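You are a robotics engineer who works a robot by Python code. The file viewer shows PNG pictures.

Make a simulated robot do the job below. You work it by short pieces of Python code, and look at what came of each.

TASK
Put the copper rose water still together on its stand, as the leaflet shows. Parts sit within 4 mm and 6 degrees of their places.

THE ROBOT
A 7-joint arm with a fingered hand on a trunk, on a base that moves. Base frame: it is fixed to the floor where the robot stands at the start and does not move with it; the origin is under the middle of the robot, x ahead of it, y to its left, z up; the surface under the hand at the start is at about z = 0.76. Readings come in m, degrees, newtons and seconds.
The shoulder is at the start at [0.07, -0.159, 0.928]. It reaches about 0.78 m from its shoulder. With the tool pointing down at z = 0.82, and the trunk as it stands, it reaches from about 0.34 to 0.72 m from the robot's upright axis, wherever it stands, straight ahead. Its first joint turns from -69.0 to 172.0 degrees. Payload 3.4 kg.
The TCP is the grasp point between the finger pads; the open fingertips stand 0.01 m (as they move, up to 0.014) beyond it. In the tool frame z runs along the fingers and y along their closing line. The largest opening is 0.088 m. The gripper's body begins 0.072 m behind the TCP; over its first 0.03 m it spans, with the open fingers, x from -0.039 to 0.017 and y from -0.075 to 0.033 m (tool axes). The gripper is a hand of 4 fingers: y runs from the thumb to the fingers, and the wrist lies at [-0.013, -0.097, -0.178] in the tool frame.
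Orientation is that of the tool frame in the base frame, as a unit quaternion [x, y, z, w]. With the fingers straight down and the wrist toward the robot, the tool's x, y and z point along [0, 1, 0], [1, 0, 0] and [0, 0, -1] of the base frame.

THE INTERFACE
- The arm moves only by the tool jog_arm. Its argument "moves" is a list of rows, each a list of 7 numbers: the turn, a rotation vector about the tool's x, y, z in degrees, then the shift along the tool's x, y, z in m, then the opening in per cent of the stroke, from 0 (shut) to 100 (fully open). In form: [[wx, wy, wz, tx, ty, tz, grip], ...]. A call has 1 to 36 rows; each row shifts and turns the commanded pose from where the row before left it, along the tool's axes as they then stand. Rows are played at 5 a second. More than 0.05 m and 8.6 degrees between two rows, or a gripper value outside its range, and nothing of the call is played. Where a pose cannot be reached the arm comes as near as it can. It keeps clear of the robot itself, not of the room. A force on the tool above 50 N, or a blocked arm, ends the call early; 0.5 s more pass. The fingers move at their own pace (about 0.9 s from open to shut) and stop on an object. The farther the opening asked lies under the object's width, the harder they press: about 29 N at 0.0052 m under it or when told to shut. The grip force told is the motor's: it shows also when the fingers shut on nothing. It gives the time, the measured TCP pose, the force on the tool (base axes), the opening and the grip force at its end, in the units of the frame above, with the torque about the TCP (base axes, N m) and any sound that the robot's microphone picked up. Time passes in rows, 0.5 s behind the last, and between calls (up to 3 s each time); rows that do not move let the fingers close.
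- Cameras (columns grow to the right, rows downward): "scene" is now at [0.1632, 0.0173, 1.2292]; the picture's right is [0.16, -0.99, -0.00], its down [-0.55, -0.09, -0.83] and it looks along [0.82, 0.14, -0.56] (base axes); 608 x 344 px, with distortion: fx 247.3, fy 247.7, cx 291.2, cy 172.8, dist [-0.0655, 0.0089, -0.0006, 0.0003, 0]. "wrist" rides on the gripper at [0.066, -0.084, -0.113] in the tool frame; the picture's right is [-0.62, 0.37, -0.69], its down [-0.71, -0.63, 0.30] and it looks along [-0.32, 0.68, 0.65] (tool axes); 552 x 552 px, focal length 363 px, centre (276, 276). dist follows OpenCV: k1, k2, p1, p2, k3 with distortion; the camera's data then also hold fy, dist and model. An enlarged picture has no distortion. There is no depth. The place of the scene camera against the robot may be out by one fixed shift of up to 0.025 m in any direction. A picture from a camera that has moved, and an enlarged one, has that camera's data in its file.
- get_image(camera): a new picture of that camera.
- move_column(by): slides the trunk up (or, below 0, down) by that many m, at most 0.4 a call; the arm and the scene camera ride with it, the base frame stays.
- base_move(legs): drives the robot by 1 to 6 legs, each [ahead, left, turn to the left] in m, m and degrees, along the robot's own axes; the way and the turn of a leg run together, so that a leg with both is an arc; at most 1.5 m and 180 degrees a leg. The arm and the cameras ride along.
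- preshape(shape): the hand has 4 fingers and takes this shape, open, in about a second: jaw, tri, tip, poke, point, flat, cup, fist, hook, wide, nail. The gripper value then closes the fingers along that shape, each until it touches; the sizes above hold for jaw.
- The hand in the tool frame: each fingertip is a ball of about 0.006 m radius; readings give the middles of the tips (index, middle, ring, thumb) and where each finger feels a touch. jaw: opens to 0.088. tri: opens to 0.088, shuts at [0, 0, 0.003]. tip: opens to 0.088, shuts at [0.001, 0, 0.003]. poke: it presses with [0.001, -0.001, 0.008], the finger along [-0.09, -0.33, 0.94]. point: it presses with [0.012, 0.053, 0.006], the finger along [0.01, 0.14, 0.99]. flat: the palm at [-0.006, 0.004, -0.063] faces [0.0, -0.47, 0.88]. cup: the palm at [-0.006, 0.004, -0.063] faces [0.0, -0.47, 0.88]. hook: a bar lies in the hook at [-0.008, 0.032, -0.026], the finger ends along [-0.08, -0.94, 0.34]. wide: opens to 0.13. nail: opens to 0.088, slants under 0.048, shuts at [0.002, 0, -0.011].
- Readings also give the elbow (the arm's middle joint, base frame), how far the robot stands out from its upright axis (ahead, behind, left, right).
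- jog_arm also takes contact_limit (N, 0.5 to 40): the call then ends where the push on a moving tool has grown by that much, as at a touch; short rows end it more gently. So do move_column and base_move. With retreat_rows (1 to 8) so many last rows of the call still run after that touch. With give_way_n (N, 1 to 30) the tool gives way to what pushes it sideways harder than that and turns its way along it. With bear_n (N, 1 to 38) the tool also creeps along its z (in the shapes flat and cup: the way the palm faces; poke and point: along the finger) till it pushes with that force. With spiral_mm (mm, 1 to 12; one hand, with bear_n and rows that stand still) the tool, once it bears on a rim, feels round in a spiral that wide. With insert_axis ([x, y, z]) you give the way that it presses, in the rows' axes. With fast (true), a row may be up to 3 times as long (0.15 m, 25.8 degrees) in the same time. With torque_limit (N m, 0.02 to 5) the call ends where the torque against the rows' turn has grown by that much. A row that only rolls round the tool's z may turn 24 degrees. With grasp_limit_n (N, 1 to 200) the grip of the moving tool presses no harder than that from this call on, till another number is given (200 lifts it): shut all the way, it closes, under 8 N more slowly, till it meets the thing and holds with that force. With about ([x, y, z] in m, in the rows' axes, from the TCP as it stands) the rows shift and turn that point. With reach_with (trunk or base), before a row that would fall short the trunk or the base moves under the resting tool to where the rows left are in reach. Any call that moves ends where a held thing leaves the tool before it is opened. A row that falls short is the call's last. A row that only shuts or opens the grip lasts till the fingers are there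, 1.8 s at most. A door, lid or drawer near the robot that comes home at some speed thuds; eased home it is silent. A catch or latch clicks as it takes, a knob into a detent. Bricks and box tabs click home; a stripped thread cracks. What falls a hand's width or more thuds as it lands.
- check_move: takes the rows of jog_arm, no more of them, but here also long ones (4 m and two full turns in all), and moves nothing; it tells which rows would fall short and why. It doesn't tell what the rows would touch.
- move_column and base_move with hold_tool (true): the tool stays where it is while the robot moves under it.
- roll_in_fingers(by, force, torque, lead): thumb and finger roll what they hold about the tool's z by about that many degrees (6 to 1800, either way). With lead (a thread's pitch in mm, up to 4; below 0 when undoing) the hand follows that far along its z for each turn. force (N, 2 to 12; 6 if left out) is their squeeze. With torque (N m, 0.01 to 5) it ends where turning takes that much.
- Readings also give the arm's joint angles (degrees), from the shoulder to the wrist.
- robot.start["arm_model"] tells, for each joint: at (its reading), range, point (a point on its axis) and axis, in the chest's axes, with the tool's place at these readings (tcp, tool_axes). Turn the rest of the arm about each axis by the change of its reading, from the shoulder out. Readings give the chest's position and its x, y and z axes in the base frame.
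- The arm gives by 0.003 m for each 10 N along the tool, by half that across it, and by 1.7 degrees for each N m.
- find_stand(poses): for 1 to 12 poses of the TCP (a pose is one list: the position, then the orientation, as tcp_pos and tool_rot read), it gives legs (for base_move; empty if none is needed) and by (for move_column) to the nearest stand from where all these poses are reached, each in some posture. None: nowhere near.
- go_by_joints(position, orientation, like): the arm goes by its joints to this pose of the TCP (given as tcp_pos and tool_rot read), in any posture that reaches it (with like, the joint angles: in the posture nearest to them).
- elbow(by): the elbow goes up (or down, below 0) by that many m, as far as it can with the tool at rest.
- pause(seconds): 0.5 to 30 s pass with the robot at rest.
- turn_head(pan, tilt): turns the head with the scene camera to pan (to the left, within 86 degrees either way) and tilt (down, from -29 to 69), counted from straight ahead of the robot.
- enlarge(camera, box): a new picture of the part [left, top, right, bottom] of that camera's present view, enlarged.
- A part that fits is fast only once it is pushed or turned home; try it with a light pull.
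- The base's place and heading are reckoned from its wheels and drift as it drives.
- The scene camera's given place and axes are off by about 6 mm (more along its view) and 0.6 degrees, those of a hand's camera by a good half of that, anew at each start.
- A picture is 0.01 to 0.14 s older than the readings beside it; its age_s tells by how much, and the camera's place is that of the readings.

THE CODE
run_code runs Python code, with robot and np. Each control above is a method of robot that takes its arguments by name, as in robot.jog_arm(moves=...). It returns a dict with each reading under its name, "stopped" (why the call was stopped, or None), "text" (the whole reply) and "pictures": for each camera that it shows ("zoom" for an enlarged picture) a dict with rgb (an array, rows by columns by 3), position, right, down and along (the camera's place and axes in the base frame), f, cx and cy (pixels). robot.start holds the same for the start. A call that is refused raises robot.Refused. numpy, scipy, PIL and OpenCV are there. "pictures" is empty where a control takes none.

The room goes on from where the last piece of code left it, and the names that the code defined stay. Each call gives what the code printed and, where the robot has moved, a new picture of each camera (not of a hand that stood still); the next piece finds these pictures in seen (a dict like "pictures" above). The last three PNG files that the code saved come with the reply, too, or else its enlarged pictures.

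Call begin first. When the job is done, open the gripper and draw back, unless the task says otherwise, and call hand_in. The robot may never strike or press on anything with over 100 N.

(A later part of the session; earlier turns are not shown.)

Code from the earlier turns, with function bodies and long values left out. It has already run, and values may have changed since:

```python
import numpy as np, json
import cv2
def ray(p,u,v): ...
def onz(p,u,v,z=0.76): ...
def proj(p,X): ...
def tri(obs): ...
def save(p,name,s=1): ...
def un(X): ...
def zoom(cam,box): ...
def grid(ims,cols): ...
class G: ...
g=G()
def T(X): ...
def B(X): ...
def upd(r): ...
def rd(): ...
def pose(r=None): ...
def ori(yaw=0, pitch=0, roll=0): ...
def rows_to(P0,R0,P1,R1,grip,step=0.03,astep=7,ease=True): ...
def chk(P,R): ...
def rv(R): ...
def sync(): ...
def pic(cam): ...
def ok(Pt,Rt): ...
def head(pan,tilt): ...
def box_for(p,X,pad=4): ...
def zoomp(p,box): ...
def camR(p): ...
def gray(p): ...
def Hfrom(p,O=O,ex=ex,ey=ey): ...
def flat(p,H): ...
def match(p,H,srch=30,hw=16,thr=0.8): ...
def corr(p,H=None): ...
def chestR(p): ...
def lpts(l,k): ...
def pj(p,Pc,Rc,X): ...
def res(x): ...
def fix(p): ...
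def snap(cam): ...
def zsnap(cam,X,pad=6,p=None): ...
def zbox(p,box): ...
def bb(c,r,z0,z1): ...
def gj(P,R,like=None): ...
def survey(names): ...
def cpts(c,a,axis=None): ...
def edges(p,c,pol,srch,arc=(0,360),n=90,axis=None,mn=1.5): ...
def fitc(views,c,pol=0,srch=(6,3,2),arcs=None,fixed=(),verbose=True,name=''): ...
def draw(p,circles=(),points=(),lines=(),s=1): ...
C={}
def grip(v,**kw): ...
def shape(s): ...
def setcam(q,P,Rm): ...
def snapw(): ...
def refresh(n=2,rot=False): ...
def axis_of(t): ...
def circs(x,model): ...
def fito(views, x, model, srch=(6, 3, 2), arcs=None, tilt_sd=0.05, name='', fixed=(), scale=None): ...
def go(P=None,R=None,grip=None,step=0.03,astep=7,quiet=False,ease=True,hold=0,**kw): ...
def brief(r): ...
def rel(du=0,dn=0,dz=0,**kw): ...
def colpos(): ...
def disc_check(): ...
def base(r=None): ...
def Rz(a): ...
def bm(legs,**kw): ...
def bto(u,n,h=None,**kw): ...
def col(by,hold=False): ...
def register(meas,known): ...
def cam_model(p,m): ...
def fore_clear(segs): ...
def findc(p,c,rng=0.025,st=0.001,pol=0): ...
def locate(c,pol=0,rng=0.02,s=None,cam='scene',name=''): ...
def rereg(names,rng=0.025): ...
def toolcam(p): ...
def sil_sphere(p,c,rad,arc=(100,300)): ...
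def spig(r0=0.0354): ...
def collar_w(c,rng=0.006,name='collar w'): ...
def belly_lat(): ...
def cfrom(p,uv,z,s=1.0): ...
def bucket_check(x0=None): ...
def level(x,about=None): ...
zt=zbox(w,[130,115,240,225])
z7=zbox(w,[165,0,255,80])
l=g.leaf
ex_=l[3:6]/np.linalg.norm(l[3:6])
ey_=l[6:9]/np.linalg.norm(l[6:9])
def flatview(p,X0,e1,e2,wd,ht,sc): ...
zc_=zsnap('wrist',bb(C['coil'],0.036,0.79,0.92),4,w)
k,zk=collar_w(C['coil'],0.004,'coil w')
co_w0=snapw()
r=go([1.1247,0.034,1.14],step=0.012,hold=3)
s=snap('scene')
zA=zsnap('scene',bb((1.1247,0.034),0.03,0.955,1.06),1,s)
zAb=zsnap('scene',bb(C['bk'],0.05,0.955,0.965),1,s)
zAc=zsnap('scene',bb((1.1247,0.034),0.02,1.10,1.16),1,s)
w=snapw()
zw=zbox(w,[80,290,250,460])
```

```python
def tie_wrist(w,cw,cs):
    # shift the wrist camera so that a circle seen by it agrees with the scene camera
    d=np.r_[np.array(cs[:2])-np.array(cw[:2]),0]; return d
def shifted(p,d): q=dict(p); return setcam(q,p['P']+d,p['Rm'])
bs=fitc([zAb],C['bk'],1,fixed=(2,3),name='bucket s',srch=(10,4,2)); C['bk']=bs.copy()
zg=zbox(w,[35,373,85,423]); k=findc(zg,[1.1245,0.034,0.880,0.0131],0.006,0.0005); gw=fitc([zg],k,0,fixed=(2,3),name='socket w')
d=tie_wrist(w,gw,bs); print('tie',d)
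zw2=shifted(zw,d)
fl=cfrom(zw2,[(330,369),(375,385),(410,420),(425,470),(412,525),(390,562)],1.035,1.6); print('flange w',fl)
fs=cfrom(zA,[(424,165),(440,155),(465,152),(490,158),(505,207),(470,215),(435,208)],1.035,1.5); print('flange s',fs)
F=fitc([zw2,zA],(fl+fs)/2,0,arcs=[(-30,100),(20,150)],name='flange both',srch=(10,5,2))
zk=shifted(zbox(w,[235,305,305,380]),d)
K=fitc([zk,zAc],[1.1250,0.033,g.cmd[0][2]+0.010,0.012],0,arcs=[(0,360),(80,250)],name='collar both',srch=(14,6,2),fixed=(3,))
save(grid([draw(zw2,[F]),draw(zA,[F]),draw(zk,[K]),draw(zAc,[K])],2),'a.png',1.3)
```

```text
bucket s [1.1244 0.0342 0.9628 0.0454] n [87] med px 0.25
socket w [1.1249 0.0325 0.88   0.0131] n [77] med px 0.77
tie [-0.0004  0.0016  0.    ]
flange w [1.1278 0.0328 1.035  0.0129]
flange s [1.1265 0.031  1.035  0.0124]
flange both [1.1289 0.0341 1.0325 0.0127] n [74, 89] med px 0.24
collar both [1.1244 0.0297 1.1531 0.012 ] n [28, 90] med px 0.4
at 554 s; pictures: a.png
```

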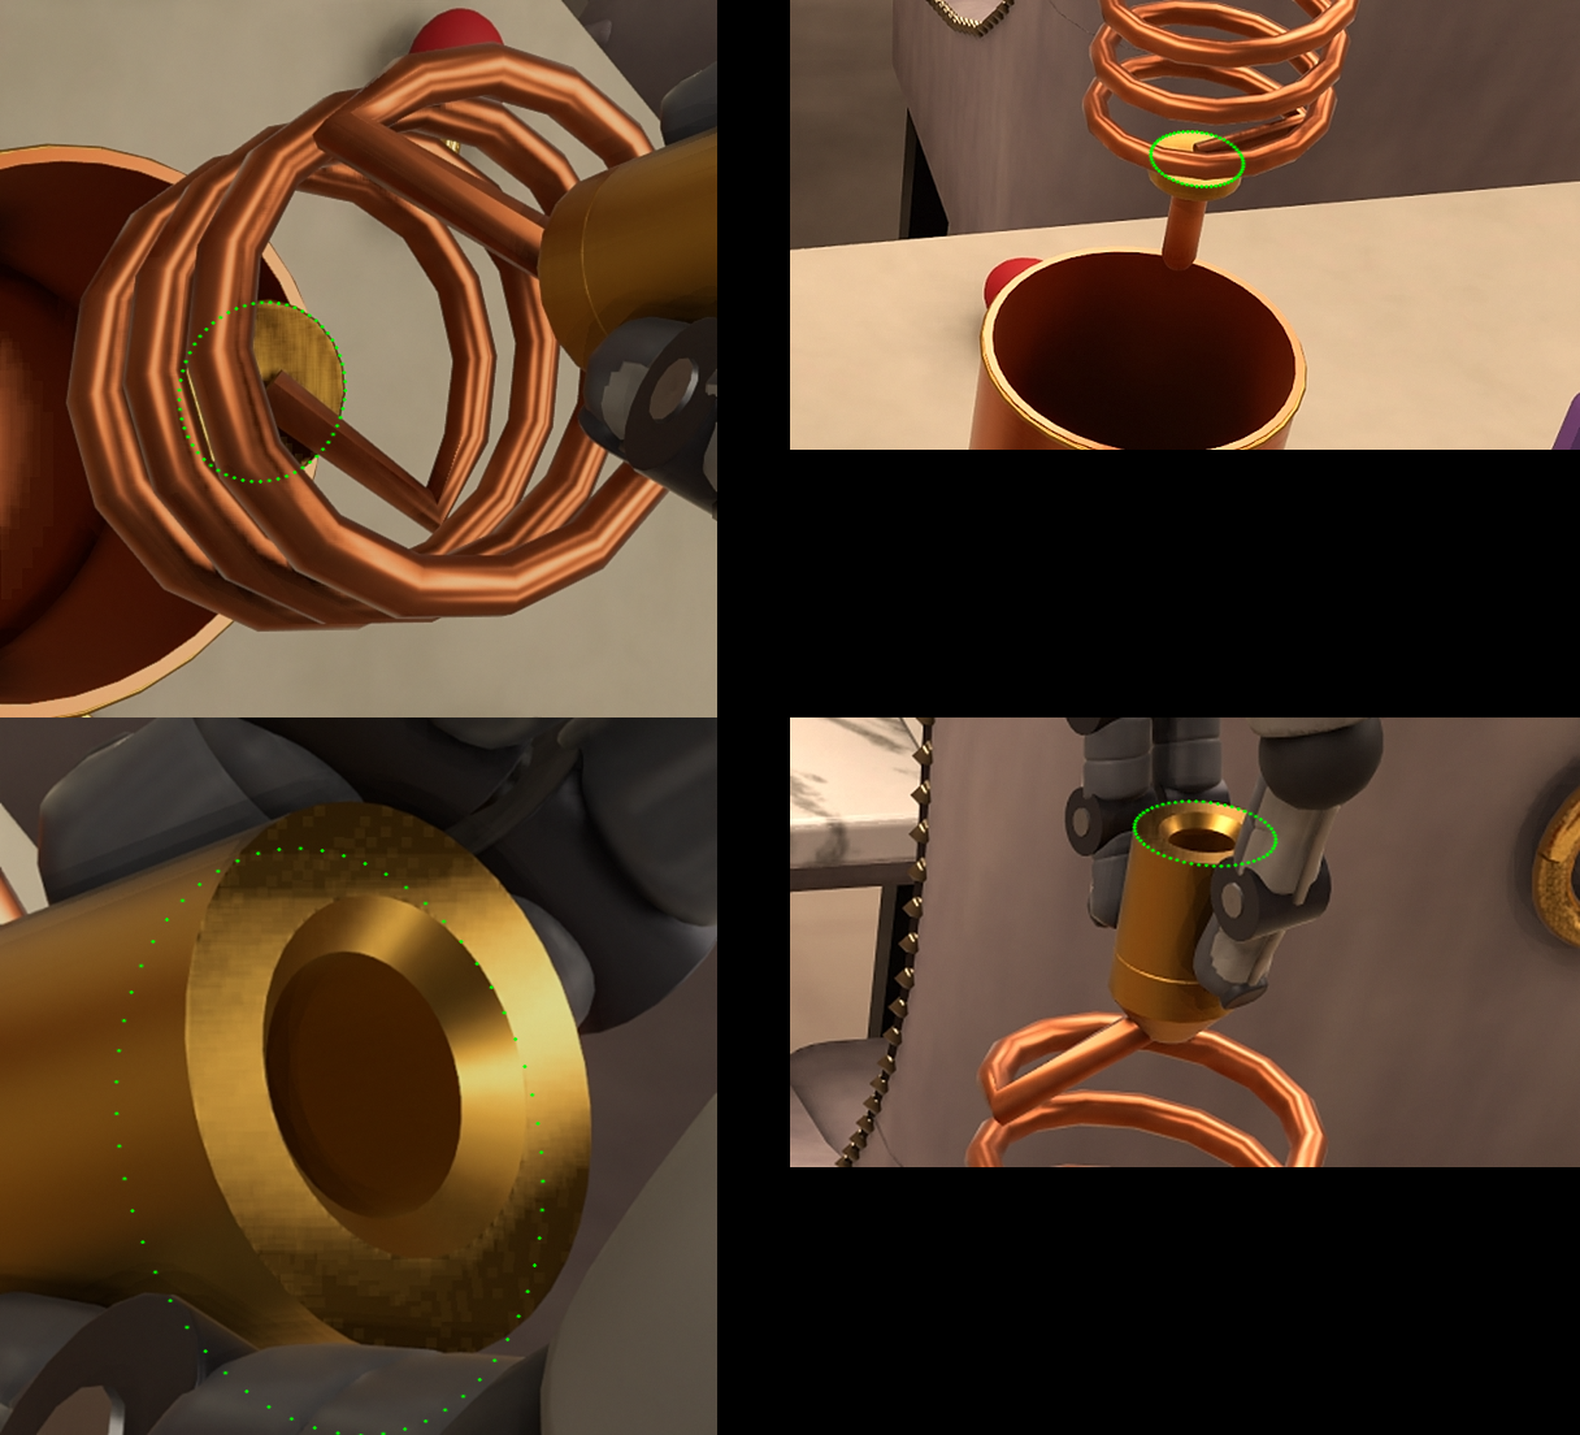

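```python
Kc,e=tri([(zk,388/1.3,(1080-718)/1.3),(zAc,(1205-790)/1.3,(833-718)/1.3)]); print(Kc,e)
kk=fitc([zAc],[*Kc,0.012],0,arcs=[(80,250)],fixed=(2,3),name='collar s')
ax=(kk[:3]-F[:3]); ax/=ax[2]; print('tilt',np.degrees(ax[:2]),'len',kk[2]-F[2])
for zt in (1.000,1.004,1.008): print(onz(zA,448.5/1.5,296/1.5,zt), F[:3]+ax*(zt-F[2]))
P,R=level([*F[:3],ax[0],ax[1]])
P=P+np.r_[bs[:2]-F[:2],-0.02]
r=go(P,R,step=0.006,hold=3); 
s=snap('scene'); zA=zsnap('scene',bb((1.1247,0.034),0.03,0.955,1.04),1,s); zAc=zsnap('scene',bb((1.1247,0.034),0.02,1.08,1.14),1,s)
w=snapw(); zw=zbox(w,[80,290,250,460]); zg=zbox(w,[40,370,90,420]); k=findc(zg,[1.1245,0.034,0.880,0.0131],0.006,0.0005); gw=fitc([zg],k,0,fixed=(2,3),name='socket w')
d=tie_wrist(w,gw,bs); zw2=shifted(zw,d)
F=fitc([zw2,zA],[*bs[:2],F[2]-0.02,F[3]],0,arcs=[(-30,100),(20,150)],name='flange both',srch=(12,5,2),fixed=(3,))
kk=fitc([zAc],[*bs[:2],F[2]+0.119,0.012],0,arcs=[(80,250)],fixed=(2,3),name='collar s',srch=(14,6,2))
save(grid([draw(zw2,[F]),draw(zA,[F],lines=[([*bs[:2],0.96],[*bs[:2],1.03])]),draw(zg,[gw]),draw(zAc,[kk])],2),'a.png',1.3)
```

```text
[1.1271 0.0363 1.1498] [0.0003 0.0003]
collar s [1.1271 0.0362 1.1498 0.012 ] n [90] med px 0.25
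tilt [-0.8549  1.0102] len 0.11725630872687143
[1.1282 0.0311 1.    ] [1.1294 0.0335 1.    ]
[1.1261 0.0264 1.004 ] [1.1293 0.0336 1.004 ]
[1.1239 0.0218 1.008 ] [1.1292 0.0337 1.008 ]
  P [1.1208 0.0311 1.1204] z [-0.017  0.019 -1.   ] F [-0.04  0.06 -2.17] Tq [0.02 0.01 0.  ] op 0.0143 gf 12.9 stop None {}
     err [-1.8 -0.7  0.1  0.1  0.  -0.1]
socket w [1.1259 0.0328 0.88   0.0131] n [70] med px 0.54
flange both [1.1234 0.0338 1.0124 0.0127] n [71, 89] med px 0.3
collar s [1.1252 0.0342 1.1314 0.012 ] n [77] med px 0.46
at 556 s; pictures: scene, wrist, a.png
```

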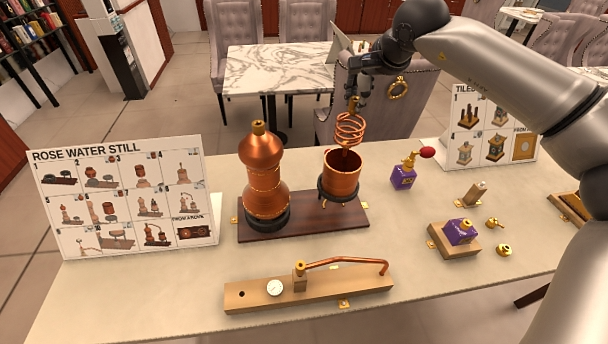

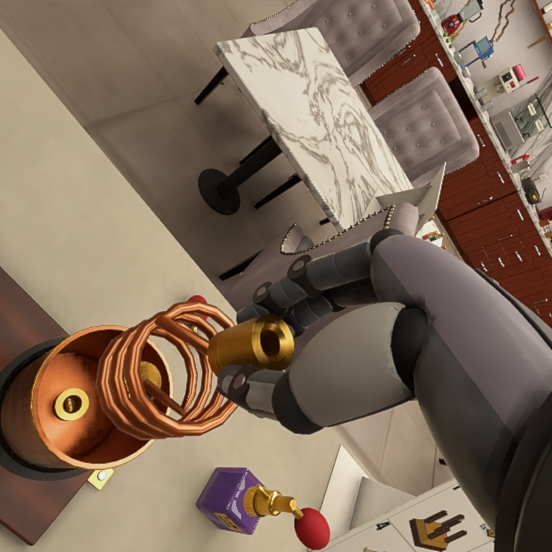

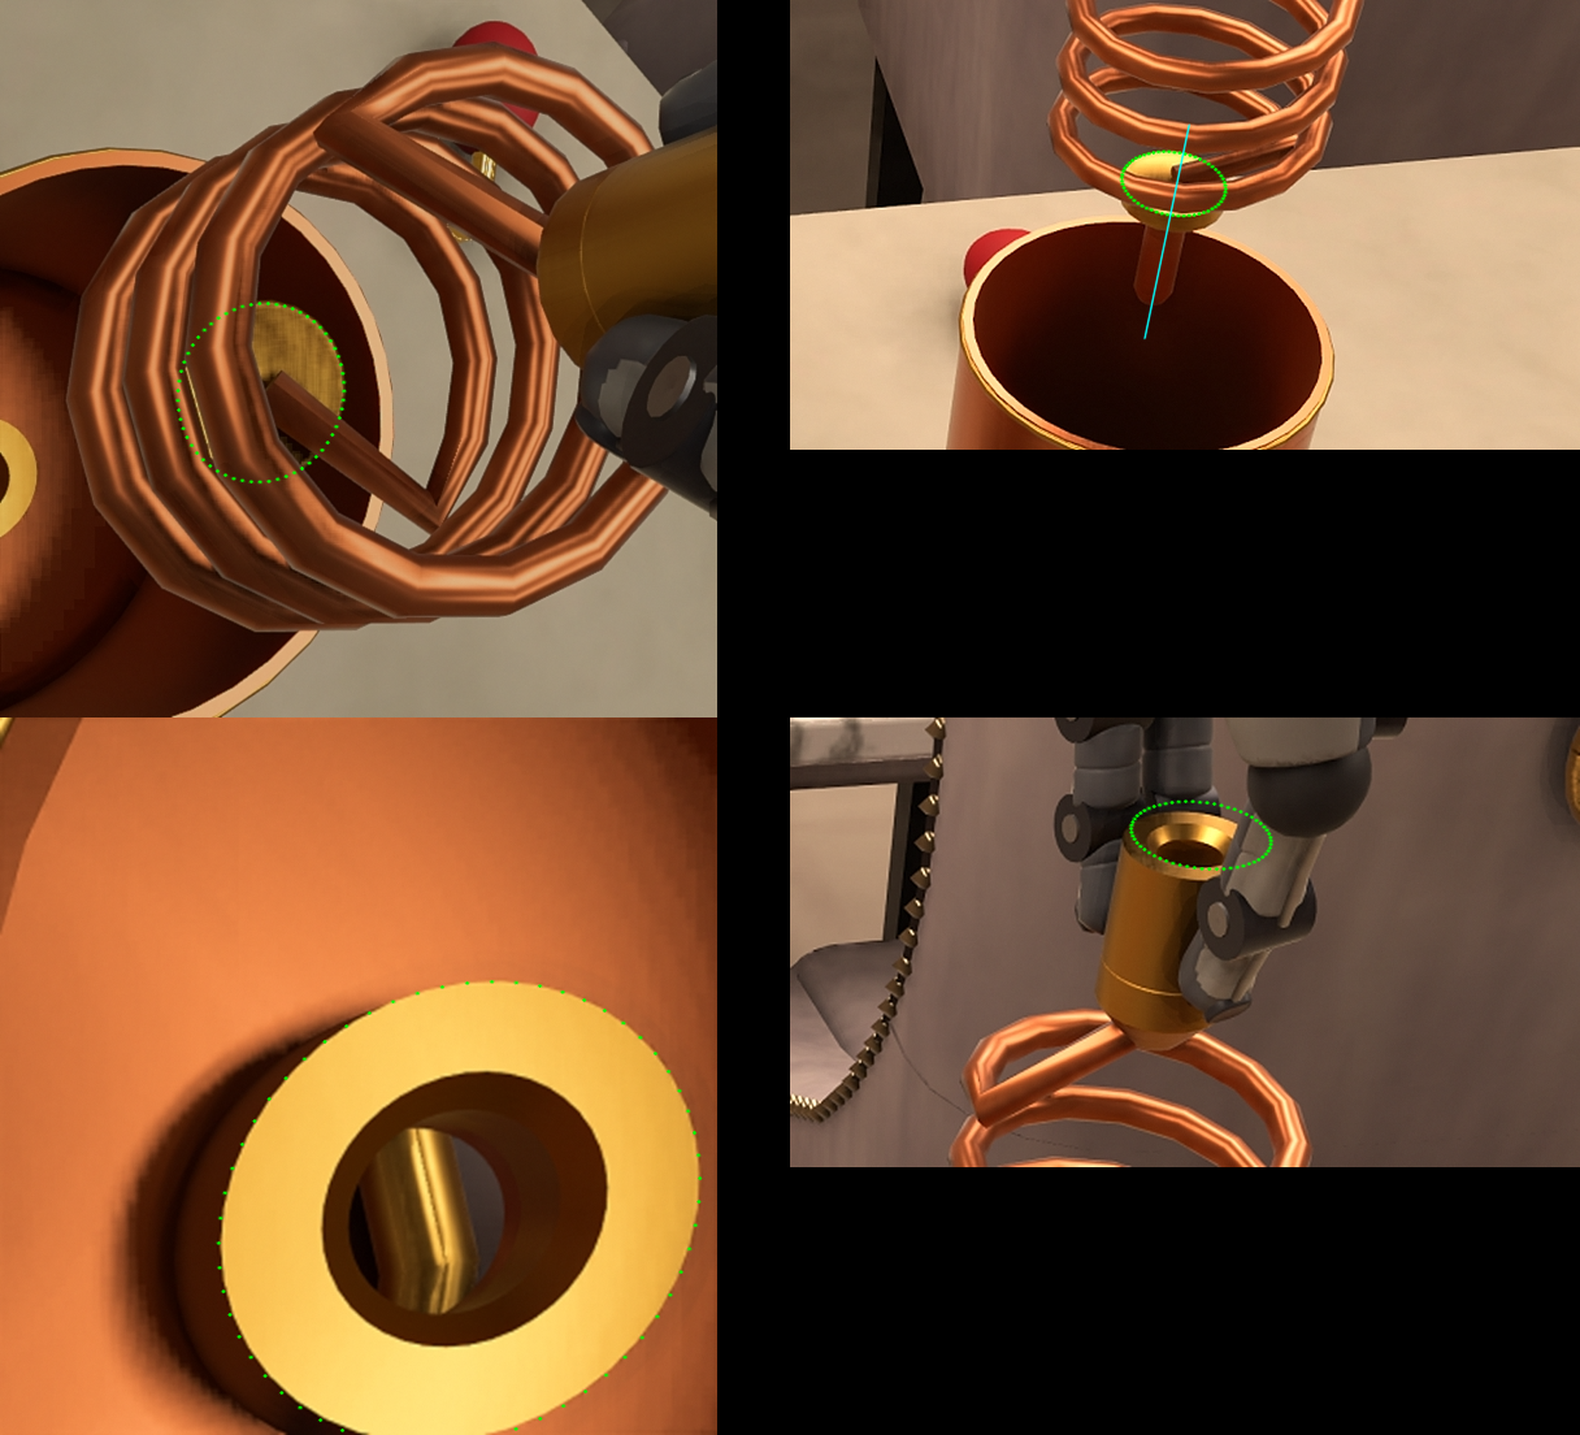

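```python
r=rel(0.0008,0.0003,-0.088,step=0.008,contact_limit=2.5,hold=1)
if not r['stopped']:
    r=rel(0,0,-0.046,step=0.0015,contact_limit=2.5,ease=False); brief(rd())
w=snapw(); save(zbox(w,[60,260,320,480]),'a.png',1.5)
```

```text
P [1.1223 0.0324 1.0328] z [-0.017  0.019 -1.   ] F [ 0.6  0.5 -1.7] Tq [ 0.   -0.05 -0.02] op 0.0152 gf 12.9 stop None {}
     err [-1.1  0.2  0.5  0.1  0.  -0.1]
  P [1.1234 0.0333 1.0227] z [-0.017  0.019 -1.   ] F [ 0.46 -0.29  0.3 ] Tq [ 0.01  0.01 -0.04] op 0.0152 gf 12.8 stop stopped in row 9:  contact {}
     err [-0.   1.2  0.   0.1  0.  -0.1]
  P [1.1233 0.0333 1.0229] z [-0.017  0.019 -1.   ] F [-0.2  -0.17 -0.22] Tq [ 0.04  0.01 -0.01] op 0.014 gf 13.2 stop None {}
at 563 s; pictures: scene, wrist, a.png
```

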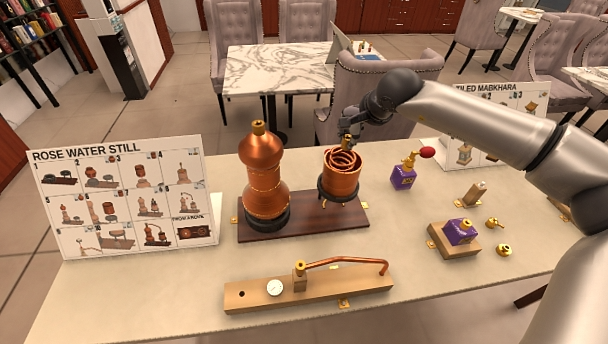

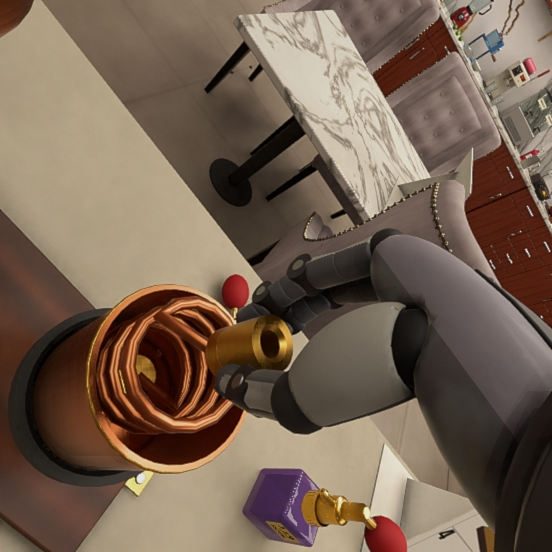

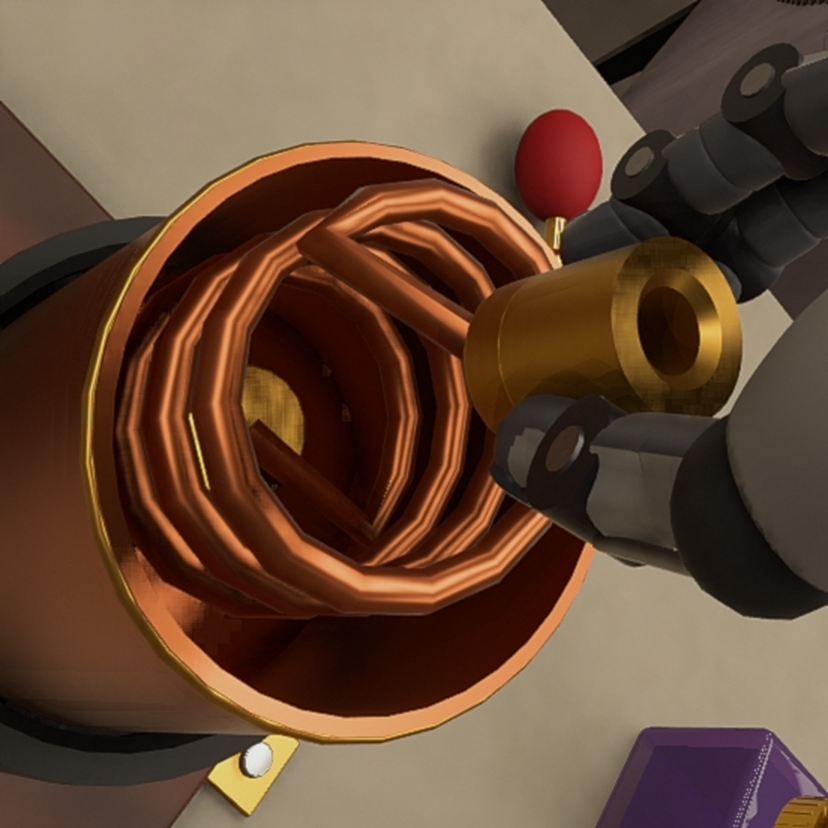

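```python
def coil_check(fz,f0=None):
    w=snapw(); zw=zbox(w,[80,275,260,480]); zf=zbox(w,[110,345,180,405])
    bw=fitc([zw],C['bk'],1,fixed=(2,3),name='bucket w',srch=(8,4,2)); d=np.r_[C['bk'][:2]-bw[:2],0]
    zf=shifted(zf,d); zw=shifted(zw,d)
    k=np.array([*C['bk'][:2],fz,0.0127]) if f0 is None else np.array([*f0[:2],fz,0.0127])
    best=None
    for du in np.arange(-0.008,0.0081,0.002):
        for dn in np.arange(-0.008,0.0081,0.002):
            try:
                c=fitc([zf],k+[du,dn,0,0],-1,arcs=[(0,100)],fixed=(2,3),srch=(10,4,2),verbose=False); a,q,nn=edges(zf,c,-1,1.5,(0,100),mn=3)
                if best is None or len(a)>best[0]: best=(len(a),c)
            except Exception as ex: pass
    print('flange',best,'off',best[1][:2]-C['bk'][:2])
    return best[1],draw(zf,[best[1],[*C['bk'][:2],fz,0.0127]]),draw(zw,[C['bk'],best[1]])
f1,i1,i2=coil_check(g.cmd[0][2]-0.1075)
r=rel(0,0,0.004,hold=3)
f2,i3,i4=coil_check(g.cmd[0][2]-0.1075)
save(grid([i1,i2,i3,i4],2),'a.png',1.2)
```

```text
bucket w [1.1257 0.0331 0.9628 0.0454] n [69] med px 0.32
flange (70, array([1.1181, 0.0338, 0.9152, 0.0127])) off [-0.0063 -0.0003]
  P [1.1235 0.0334 1.0265] z [-0.017  0.017 -1.   ] F [ 0.48 -0.29 -1.79] Tq [0.02 0.01 0.02] op 0.014 gf 13.2 stop None {}
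     err [ 0.1  1.2 -0.2  0.   0.  -0.1]
bucket w [1.1253 0.0328 0.9628 0.0454] n [68] med px 0.29
flange (68, array([1.1221, 0.0327, 0.9192, 0.0127])) off [-0.0023 -0.0014]
at 564 s; pictures: scene, wrist, a.png
```

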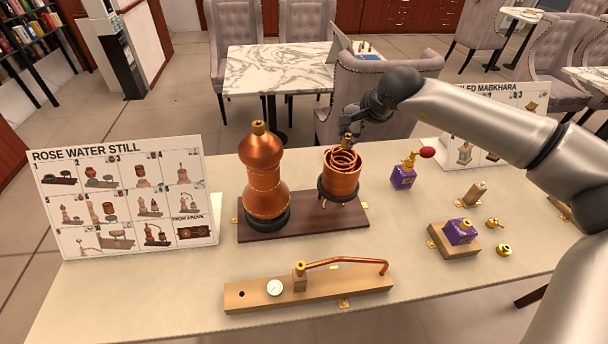

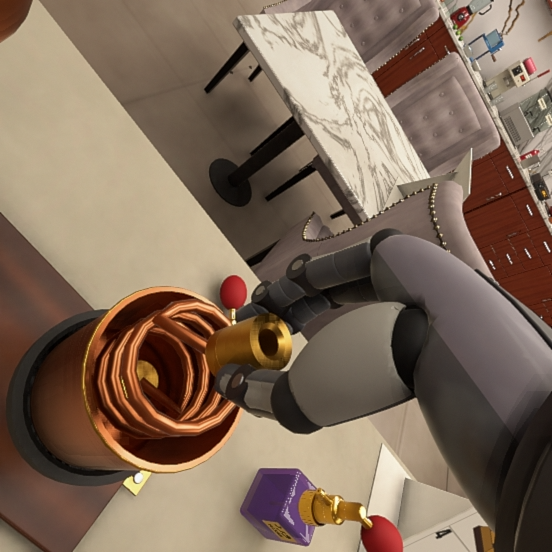

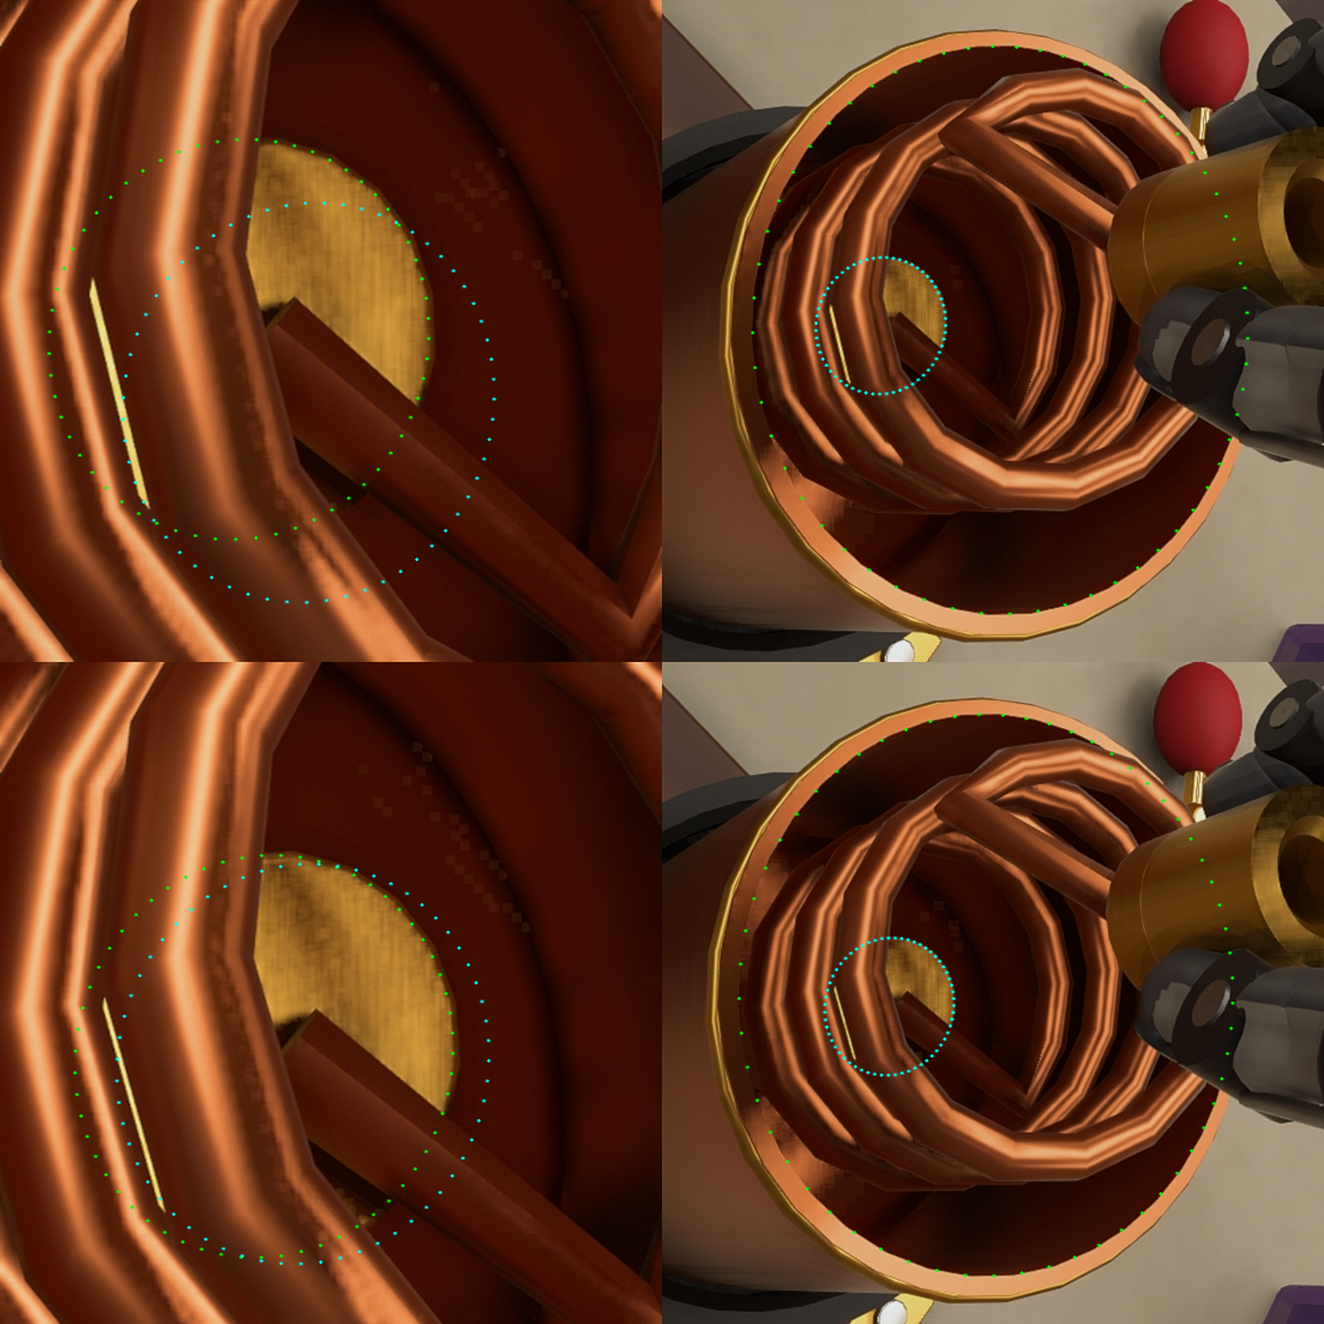

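```python
def flange(fz,f0=None,show=False):
    w=snapw(); zw=zbox(w,[80,275,260,480]); zf=zbox(w,[110,345,180,405])
    bw=fitc([zw],C['bk'],1,fixed=(2,3),verbose=False,srch=(8,4,2)); d=np.r_[C['bk'][:2]-bw[:2],0]; zf=shifted(zf,d)
    k=np.array([*C['bk'][:2],fz,0.0127]); best=None
    for du in np.arange(-0.008,0.0081,0.004):
        for dn in np.arange(-0.008,0.0081,0.004):
            try:
                c=fitc([zf],k+[du,dn,0,0],-1,arcs=[(10,120)],fixed=(2,3),srch=(22,10,4,2),verbose=False); a,q,nn=edges(zf,c,-1,1.5,(10,120),mn=3)
                if best is None or len(a)>best[0]: best=(len(a),c)
            except Exception as ex: pass
    P,R=g.cmd; print('   flange n',best[0],'off mm',((best[1][:2]-C['bk'][:2])*1e3).round(1),'in tool',(R.T@(best[1][:3]-d-P)*1e3).round(1),'tie',(d*1e3).round(1)); g.zf=zf
    return best[1]
rel(0.0023,0.0014,0,hold=3,quiet=True); flange(g.cmd[0][2]-0.1075)
for i in range(6):
    r=rel(0,0,-0.0015,hold=3,contact_limit=3); f=flange(g.cmd[0][2]-0.1075)
    if r['stopped'] or r['mean force'][2]>-0.5: break
```

```text
flange n 78 off mm [-0.5 -0.5] in tool [ -0.9  -2.6 107.5] tie [-1.1  0.9  0. ]
  P [1.1248 0.0344 1.0259] z [-0.017  0.017 -1.   ] F [-0.14 -0.   -1.77] Tq [ 0.02 -0.    0.01] op 0.014 gf 13.0 stop None {}
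     err [-0.9  0.8  0.7  0.   0.  -0.1]
   flange n 79 off mm [ 0.9 -1.8] in tool [ -0.9  -2.7 107.5] tie [ 0.4 -0.4  0. ]
  P [1.1242 0.0352 1.0239] z [-0.017  0.019 -1.   ] F [-0.07 -0.05 -1.65] Tq [ 0.02 -0.01  0.  ] op 0.0139 gf 12.3 stop None {}
     err [-1.5  1.6  0.2  0.1  0.  -0.1]
   flange n 80 off mm [-0.3 -1. ] in tool [ -1.1  -3.5 107.4] tie [-1.2  1.2  0. ]
  P [1.1247 0.0355 1.022 ] z [-0.017  0.019 -1.   ] F [ 0.26  0.26 -1.8 ] Tq [-0.01  0.    0.02] op 0.0139 gf 13.5 stop None {}
     err [-1.   2.  -0.2  0.1  0.  -0.1]
   flange n 80 off mm [-0.4 -0.9] in tool [ -1.2  -3.5 107.4] tie [-1.3  1.4  0. ]
  P [1.1245 0.0342 1.0216] z [-0.017  0.017 -1.   ] F [ 0.25  0.05 -1.48] Tq [-0.01 -0.01  0.01] op 0.014 gf 12.8 stop None {}
     err [-1.1  0.7  0.9  0.   0.  -0.1]
   flange n 79 off mm [-0.5 -0.8] in tool [ -1.2  -3.5 107.4] tie [-1.4  1.4  0. ]
  P [1.1246 0.0343 1.0211] z [-0.017  0.019 -1.   ] F [ 0.13 -0.08 -1.84] Tq [-0.    0.03  0.01] op 0.014 gf 12.8 stop None {}
     err [-1.1  0.8  1.9  0.1  0.  -0.1]
   flange n 75 off mm [ 2.1 -3.5] in tool [ -2.3  -4.  107.4] tie [ 0.  -0.9  0. ]
  P [1.1248 0.0334 1.018 ] z [-0.017  0.019 -1.   ] F [ 0.16 -0.06 -1.68] Tq [ 0.   -0.03  0.02] op 0.014 gf 13.0 stop None {}
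     err [-0.9 -0.1  0.3  0.1  0.  -0.1]
   flange n 80 off mm [ 0.9 -0.5] in tool [ -2.9  -2.8 107.4] tie [-1.7  0.9  0. ]
at 571 s; pictures: scene, wrist, 717_zoom.png, 720_zoom.png, 721_zoom.png
```

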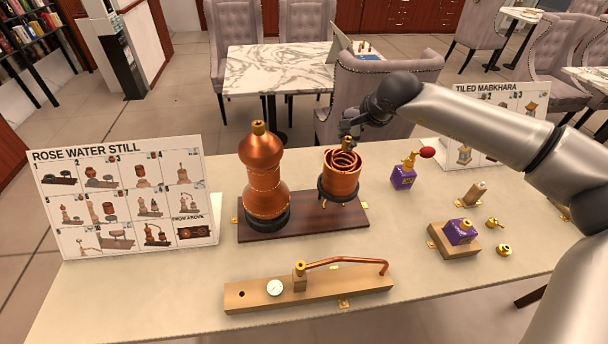

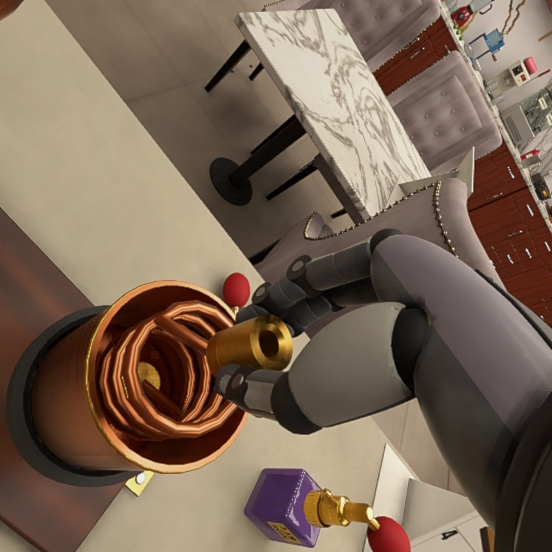

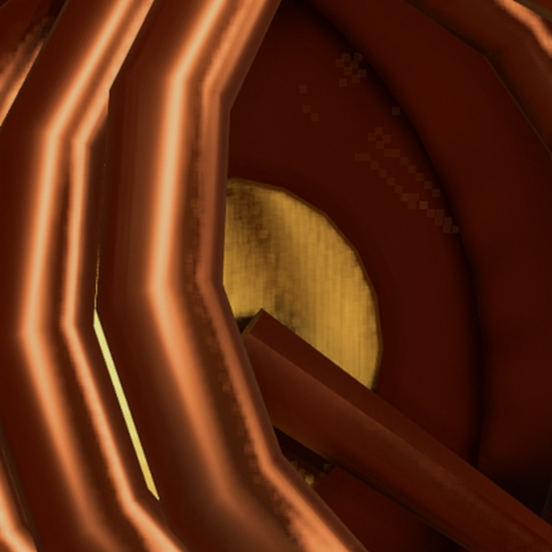

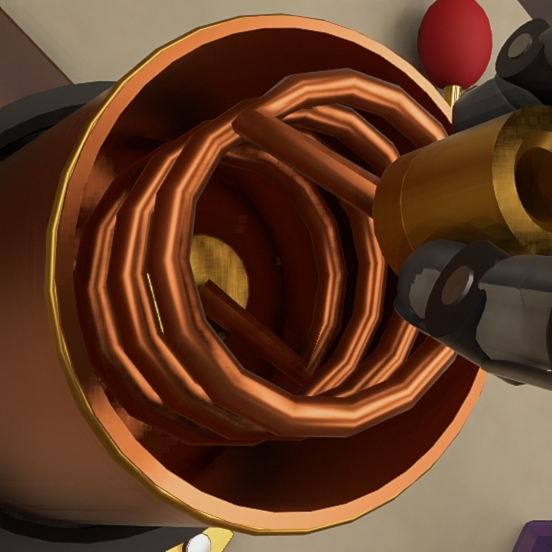

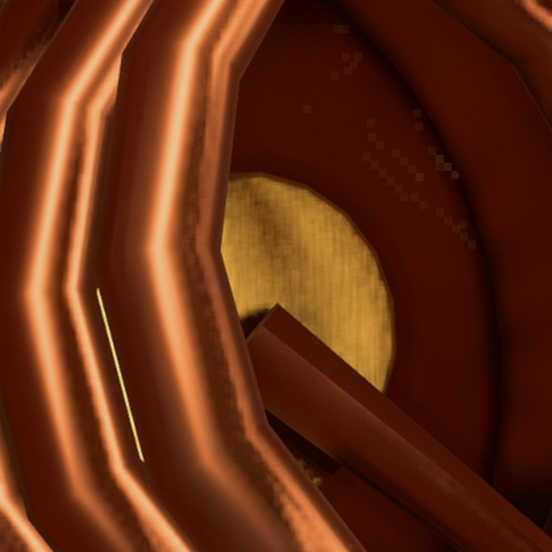

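```python
r=rel(0,0,-0.032,step=0.001,contact_limit=2.5,ease=False); brief(rd()); flange(g.cmd[0][2]-0.1075)
```

```text
P [1.1243 0.0341 0.9917] z [-0.017  0.019 -1.   ] F [-0.81 -1.07 -0.2 ] Tq [-0.01 -0.01  0.03] op 0.0146 gf 13.0 stop stopped in row 30: contact {}
     err [-1.4  0.6  0.   0.1  0.  -0.1]
  P [1.1242 0.0342 0.9917] z [-0.017  0.019 -1.   ] F [-0.04 -0.34  0.3 ] Tq [0.01 0.04 0.  ] op 0.0146 gf 12.6 stop None {}
   flange n 82 off mm [0.5 1.1] in tool [ -2.5  -1.7 107.5] tie [-1.5  1.4  0. ]
at 578 s; pictures: scene, wrist, 726_zoom.png, 727_zoom.png
```

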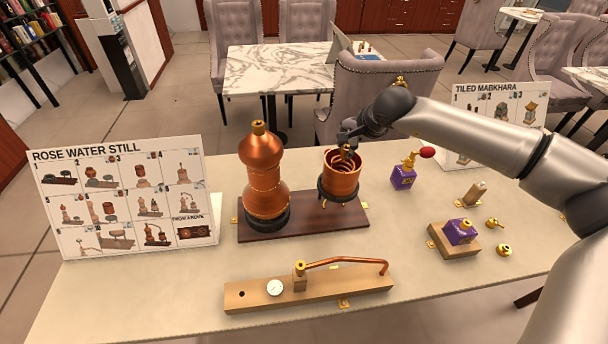

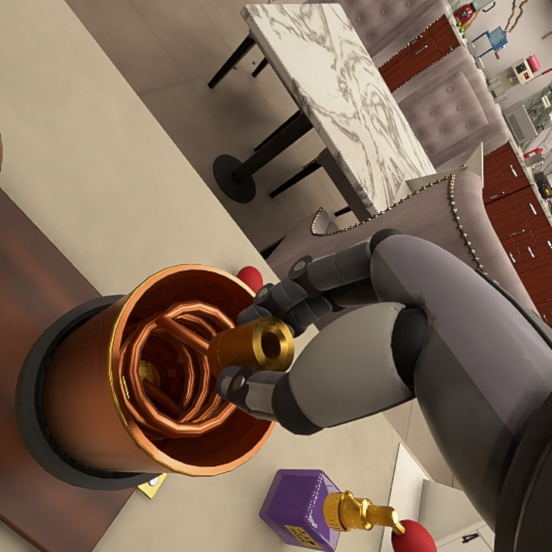

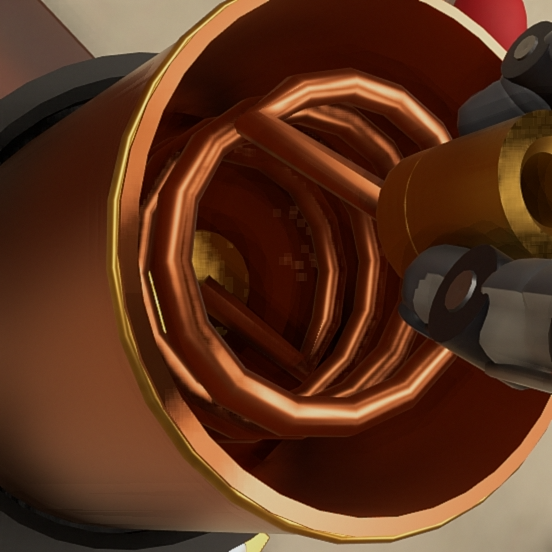

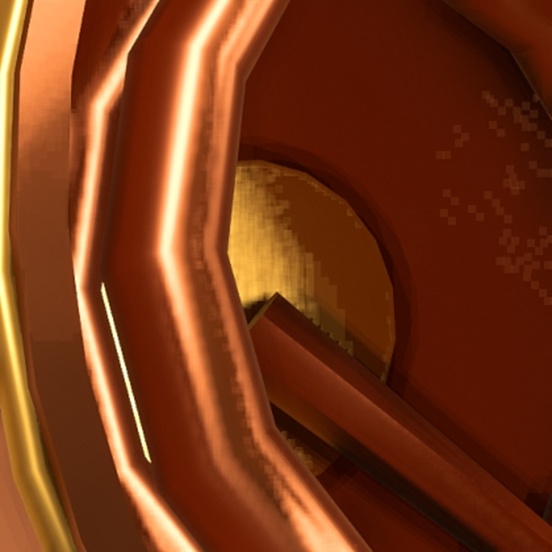

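```python
r=grip(48); brief(rd())
rel(0,0,0.025,step=0.005,contact_limit=3,quiet=True)
r=go([1.124,0.034,1.045],ori(5),hold=2); refresh(2)
C['ck']=np.array([1.1244,0.034,1.0015,0.012])
kw_,zkw=collar_w(C['ck'],0.008,'coil collar w'); w=snapw(); zco=zsnap('wrist',bb(C['bk'],0.048,0.93,1.0),3,w)
go([1.22,-0.03,1.14],ori(-10),quiet=True)
s=snap('scene'); ims=[]
for n in ('ck','bk','head','ringO'):
    c,im=locate(C[n],0,0.007,s,name=n); ims.append(im); 
    if n in('ck','head'): C[n]=c
    if n=='bk': bs=fitc([zsnap('scene',bb(C['bk'],0.05,0.96,0.96),1,s)],C['bk'],1,fixed=(2,3),name='bk inner')
save(grid(ims,2),'a.png'); save(flatview(zco,np.array([1.07,0.09,0.962]),np.array([1,0,0]),np.array([0,-1,0]),0.11,0.11,6000),'b.png')
```

```text
P [1.1243 0.0342 0.9918] z [-0.017  0.019 -1.   ] F [ 0.41 -0.28 -0.1 ] Tq [ 0.01  0.02 -0.01] op 0.0419 gf 0.0 stop None {}
  P [1.1231 0.0353 1.0429] z [-0.006 -0.002 -1.   ] F [ 0.09 -0.12  0.23] Tq [ 0.03 -0.02  0.02] op 0.0419 gf 0.2 stop None {}
     err [-0.9  1.3 -2.1 -0.1  0.3 -0.4]
coil collar w [1.1249 0.0349 1.0015 0.012 ] n [64] med px 0.48
ck [1.1245 0.035  1.0015 0.012 ] n [88] med px 0.25
bk [1.1245 0.034  0.9628 0.0454] n [82] med px 0.23
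bk inner [1.1245 0.0339 0.9628 0.0454] n [84] med px 0.21
head [0.9223 0.0336 1.0884 0.0131] n [90] med px 0.45
ringO [1.1233 0.0344 0.8763 0.058 ] n [71] med px 0.25
at 585 s; pictures: scene, wrist, a.png, b.png
```

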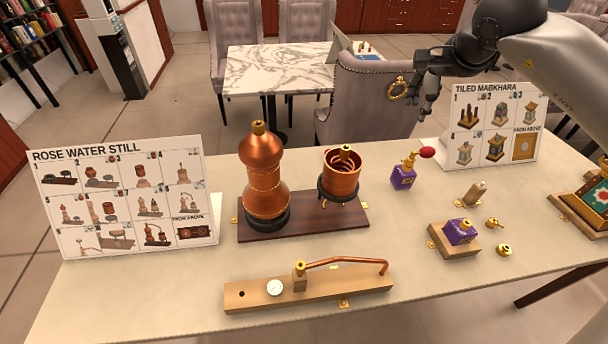

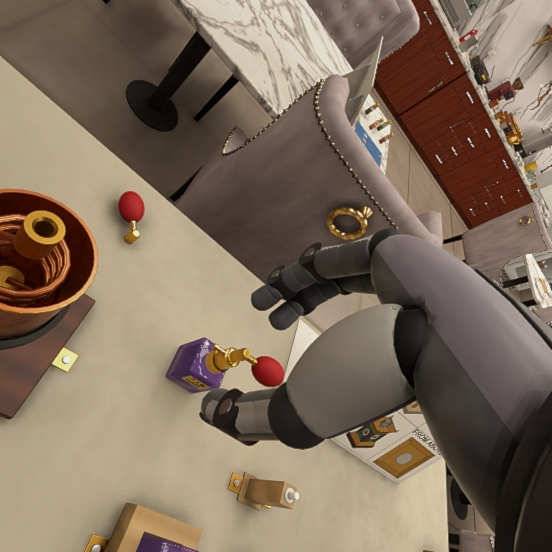

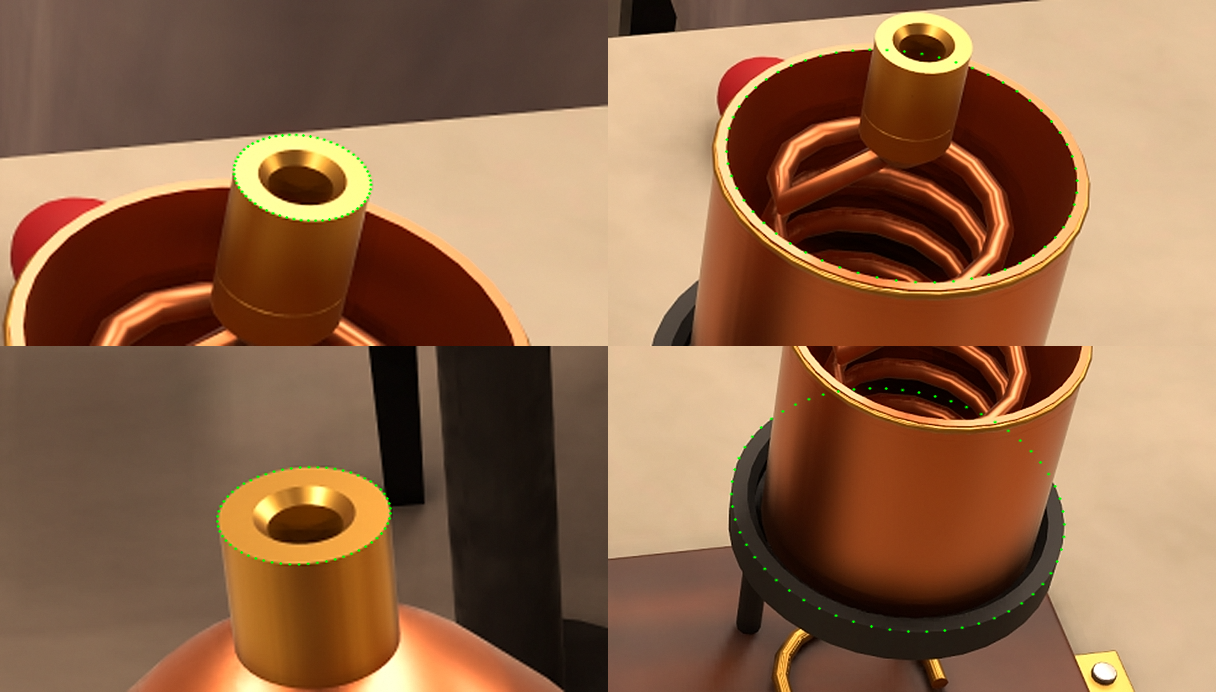

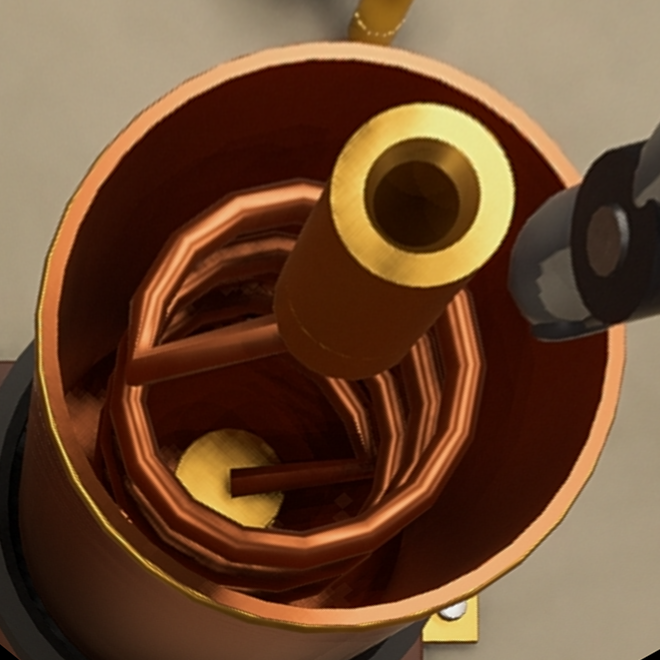

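```python
s=snap('scene'); zp=zsnap('scene',np.array([[0.96,-0.196,0.79],[0.96,-0.196,0.92],[1.195,-0.196,0.79],[1.195,-0.196,0.92]]),2,s)
zl=zsnap('scene',bb((0.978,-0.196),0.02,0.84,0.915),1,s); zr=zsnap('scene',bb((1.178,-0.196),0.02,0.79,0.87),1,s)
def side(p,u0,z1,wd,ht,sc=6000,n=-0.1958):
    im=flatview(p,np.array([u0,n,z1]),np.array([1.,0,0]),np.array([0,0,-1.]),wd,ht,sc).copy()
    for u in np.arange(np.ceil(u0*100)/100,u0+wd,0.01):
        x=int((u-u0)*sc); cv2.line(im,(x,0),(x,8),(0,0,255),1)
        if round(u*100)%2==0: cv2.putText(im,'%.2f'%u,(x-18,22),0,0.5,(0,0,255),1)
    for z in np.arange(np.floor(z1*100)/100,z1-ht,-0.01):
        y=int((z1-z)*sc); cv2.line(im,(0,y),(8,y),(0,0,255),1); cv2.putText(im,'%.2f'%z,(10,y+5),0,0.5,(0,0,255),1)
    return im
save(side(zp,0.95,0.93,0.25,0.15),'a.png'); save(grid([zl['rgb'],zr['rgb']],2),'b.png',1.5)
```

```text
at 585 s; pictures: a.png, b.png
```

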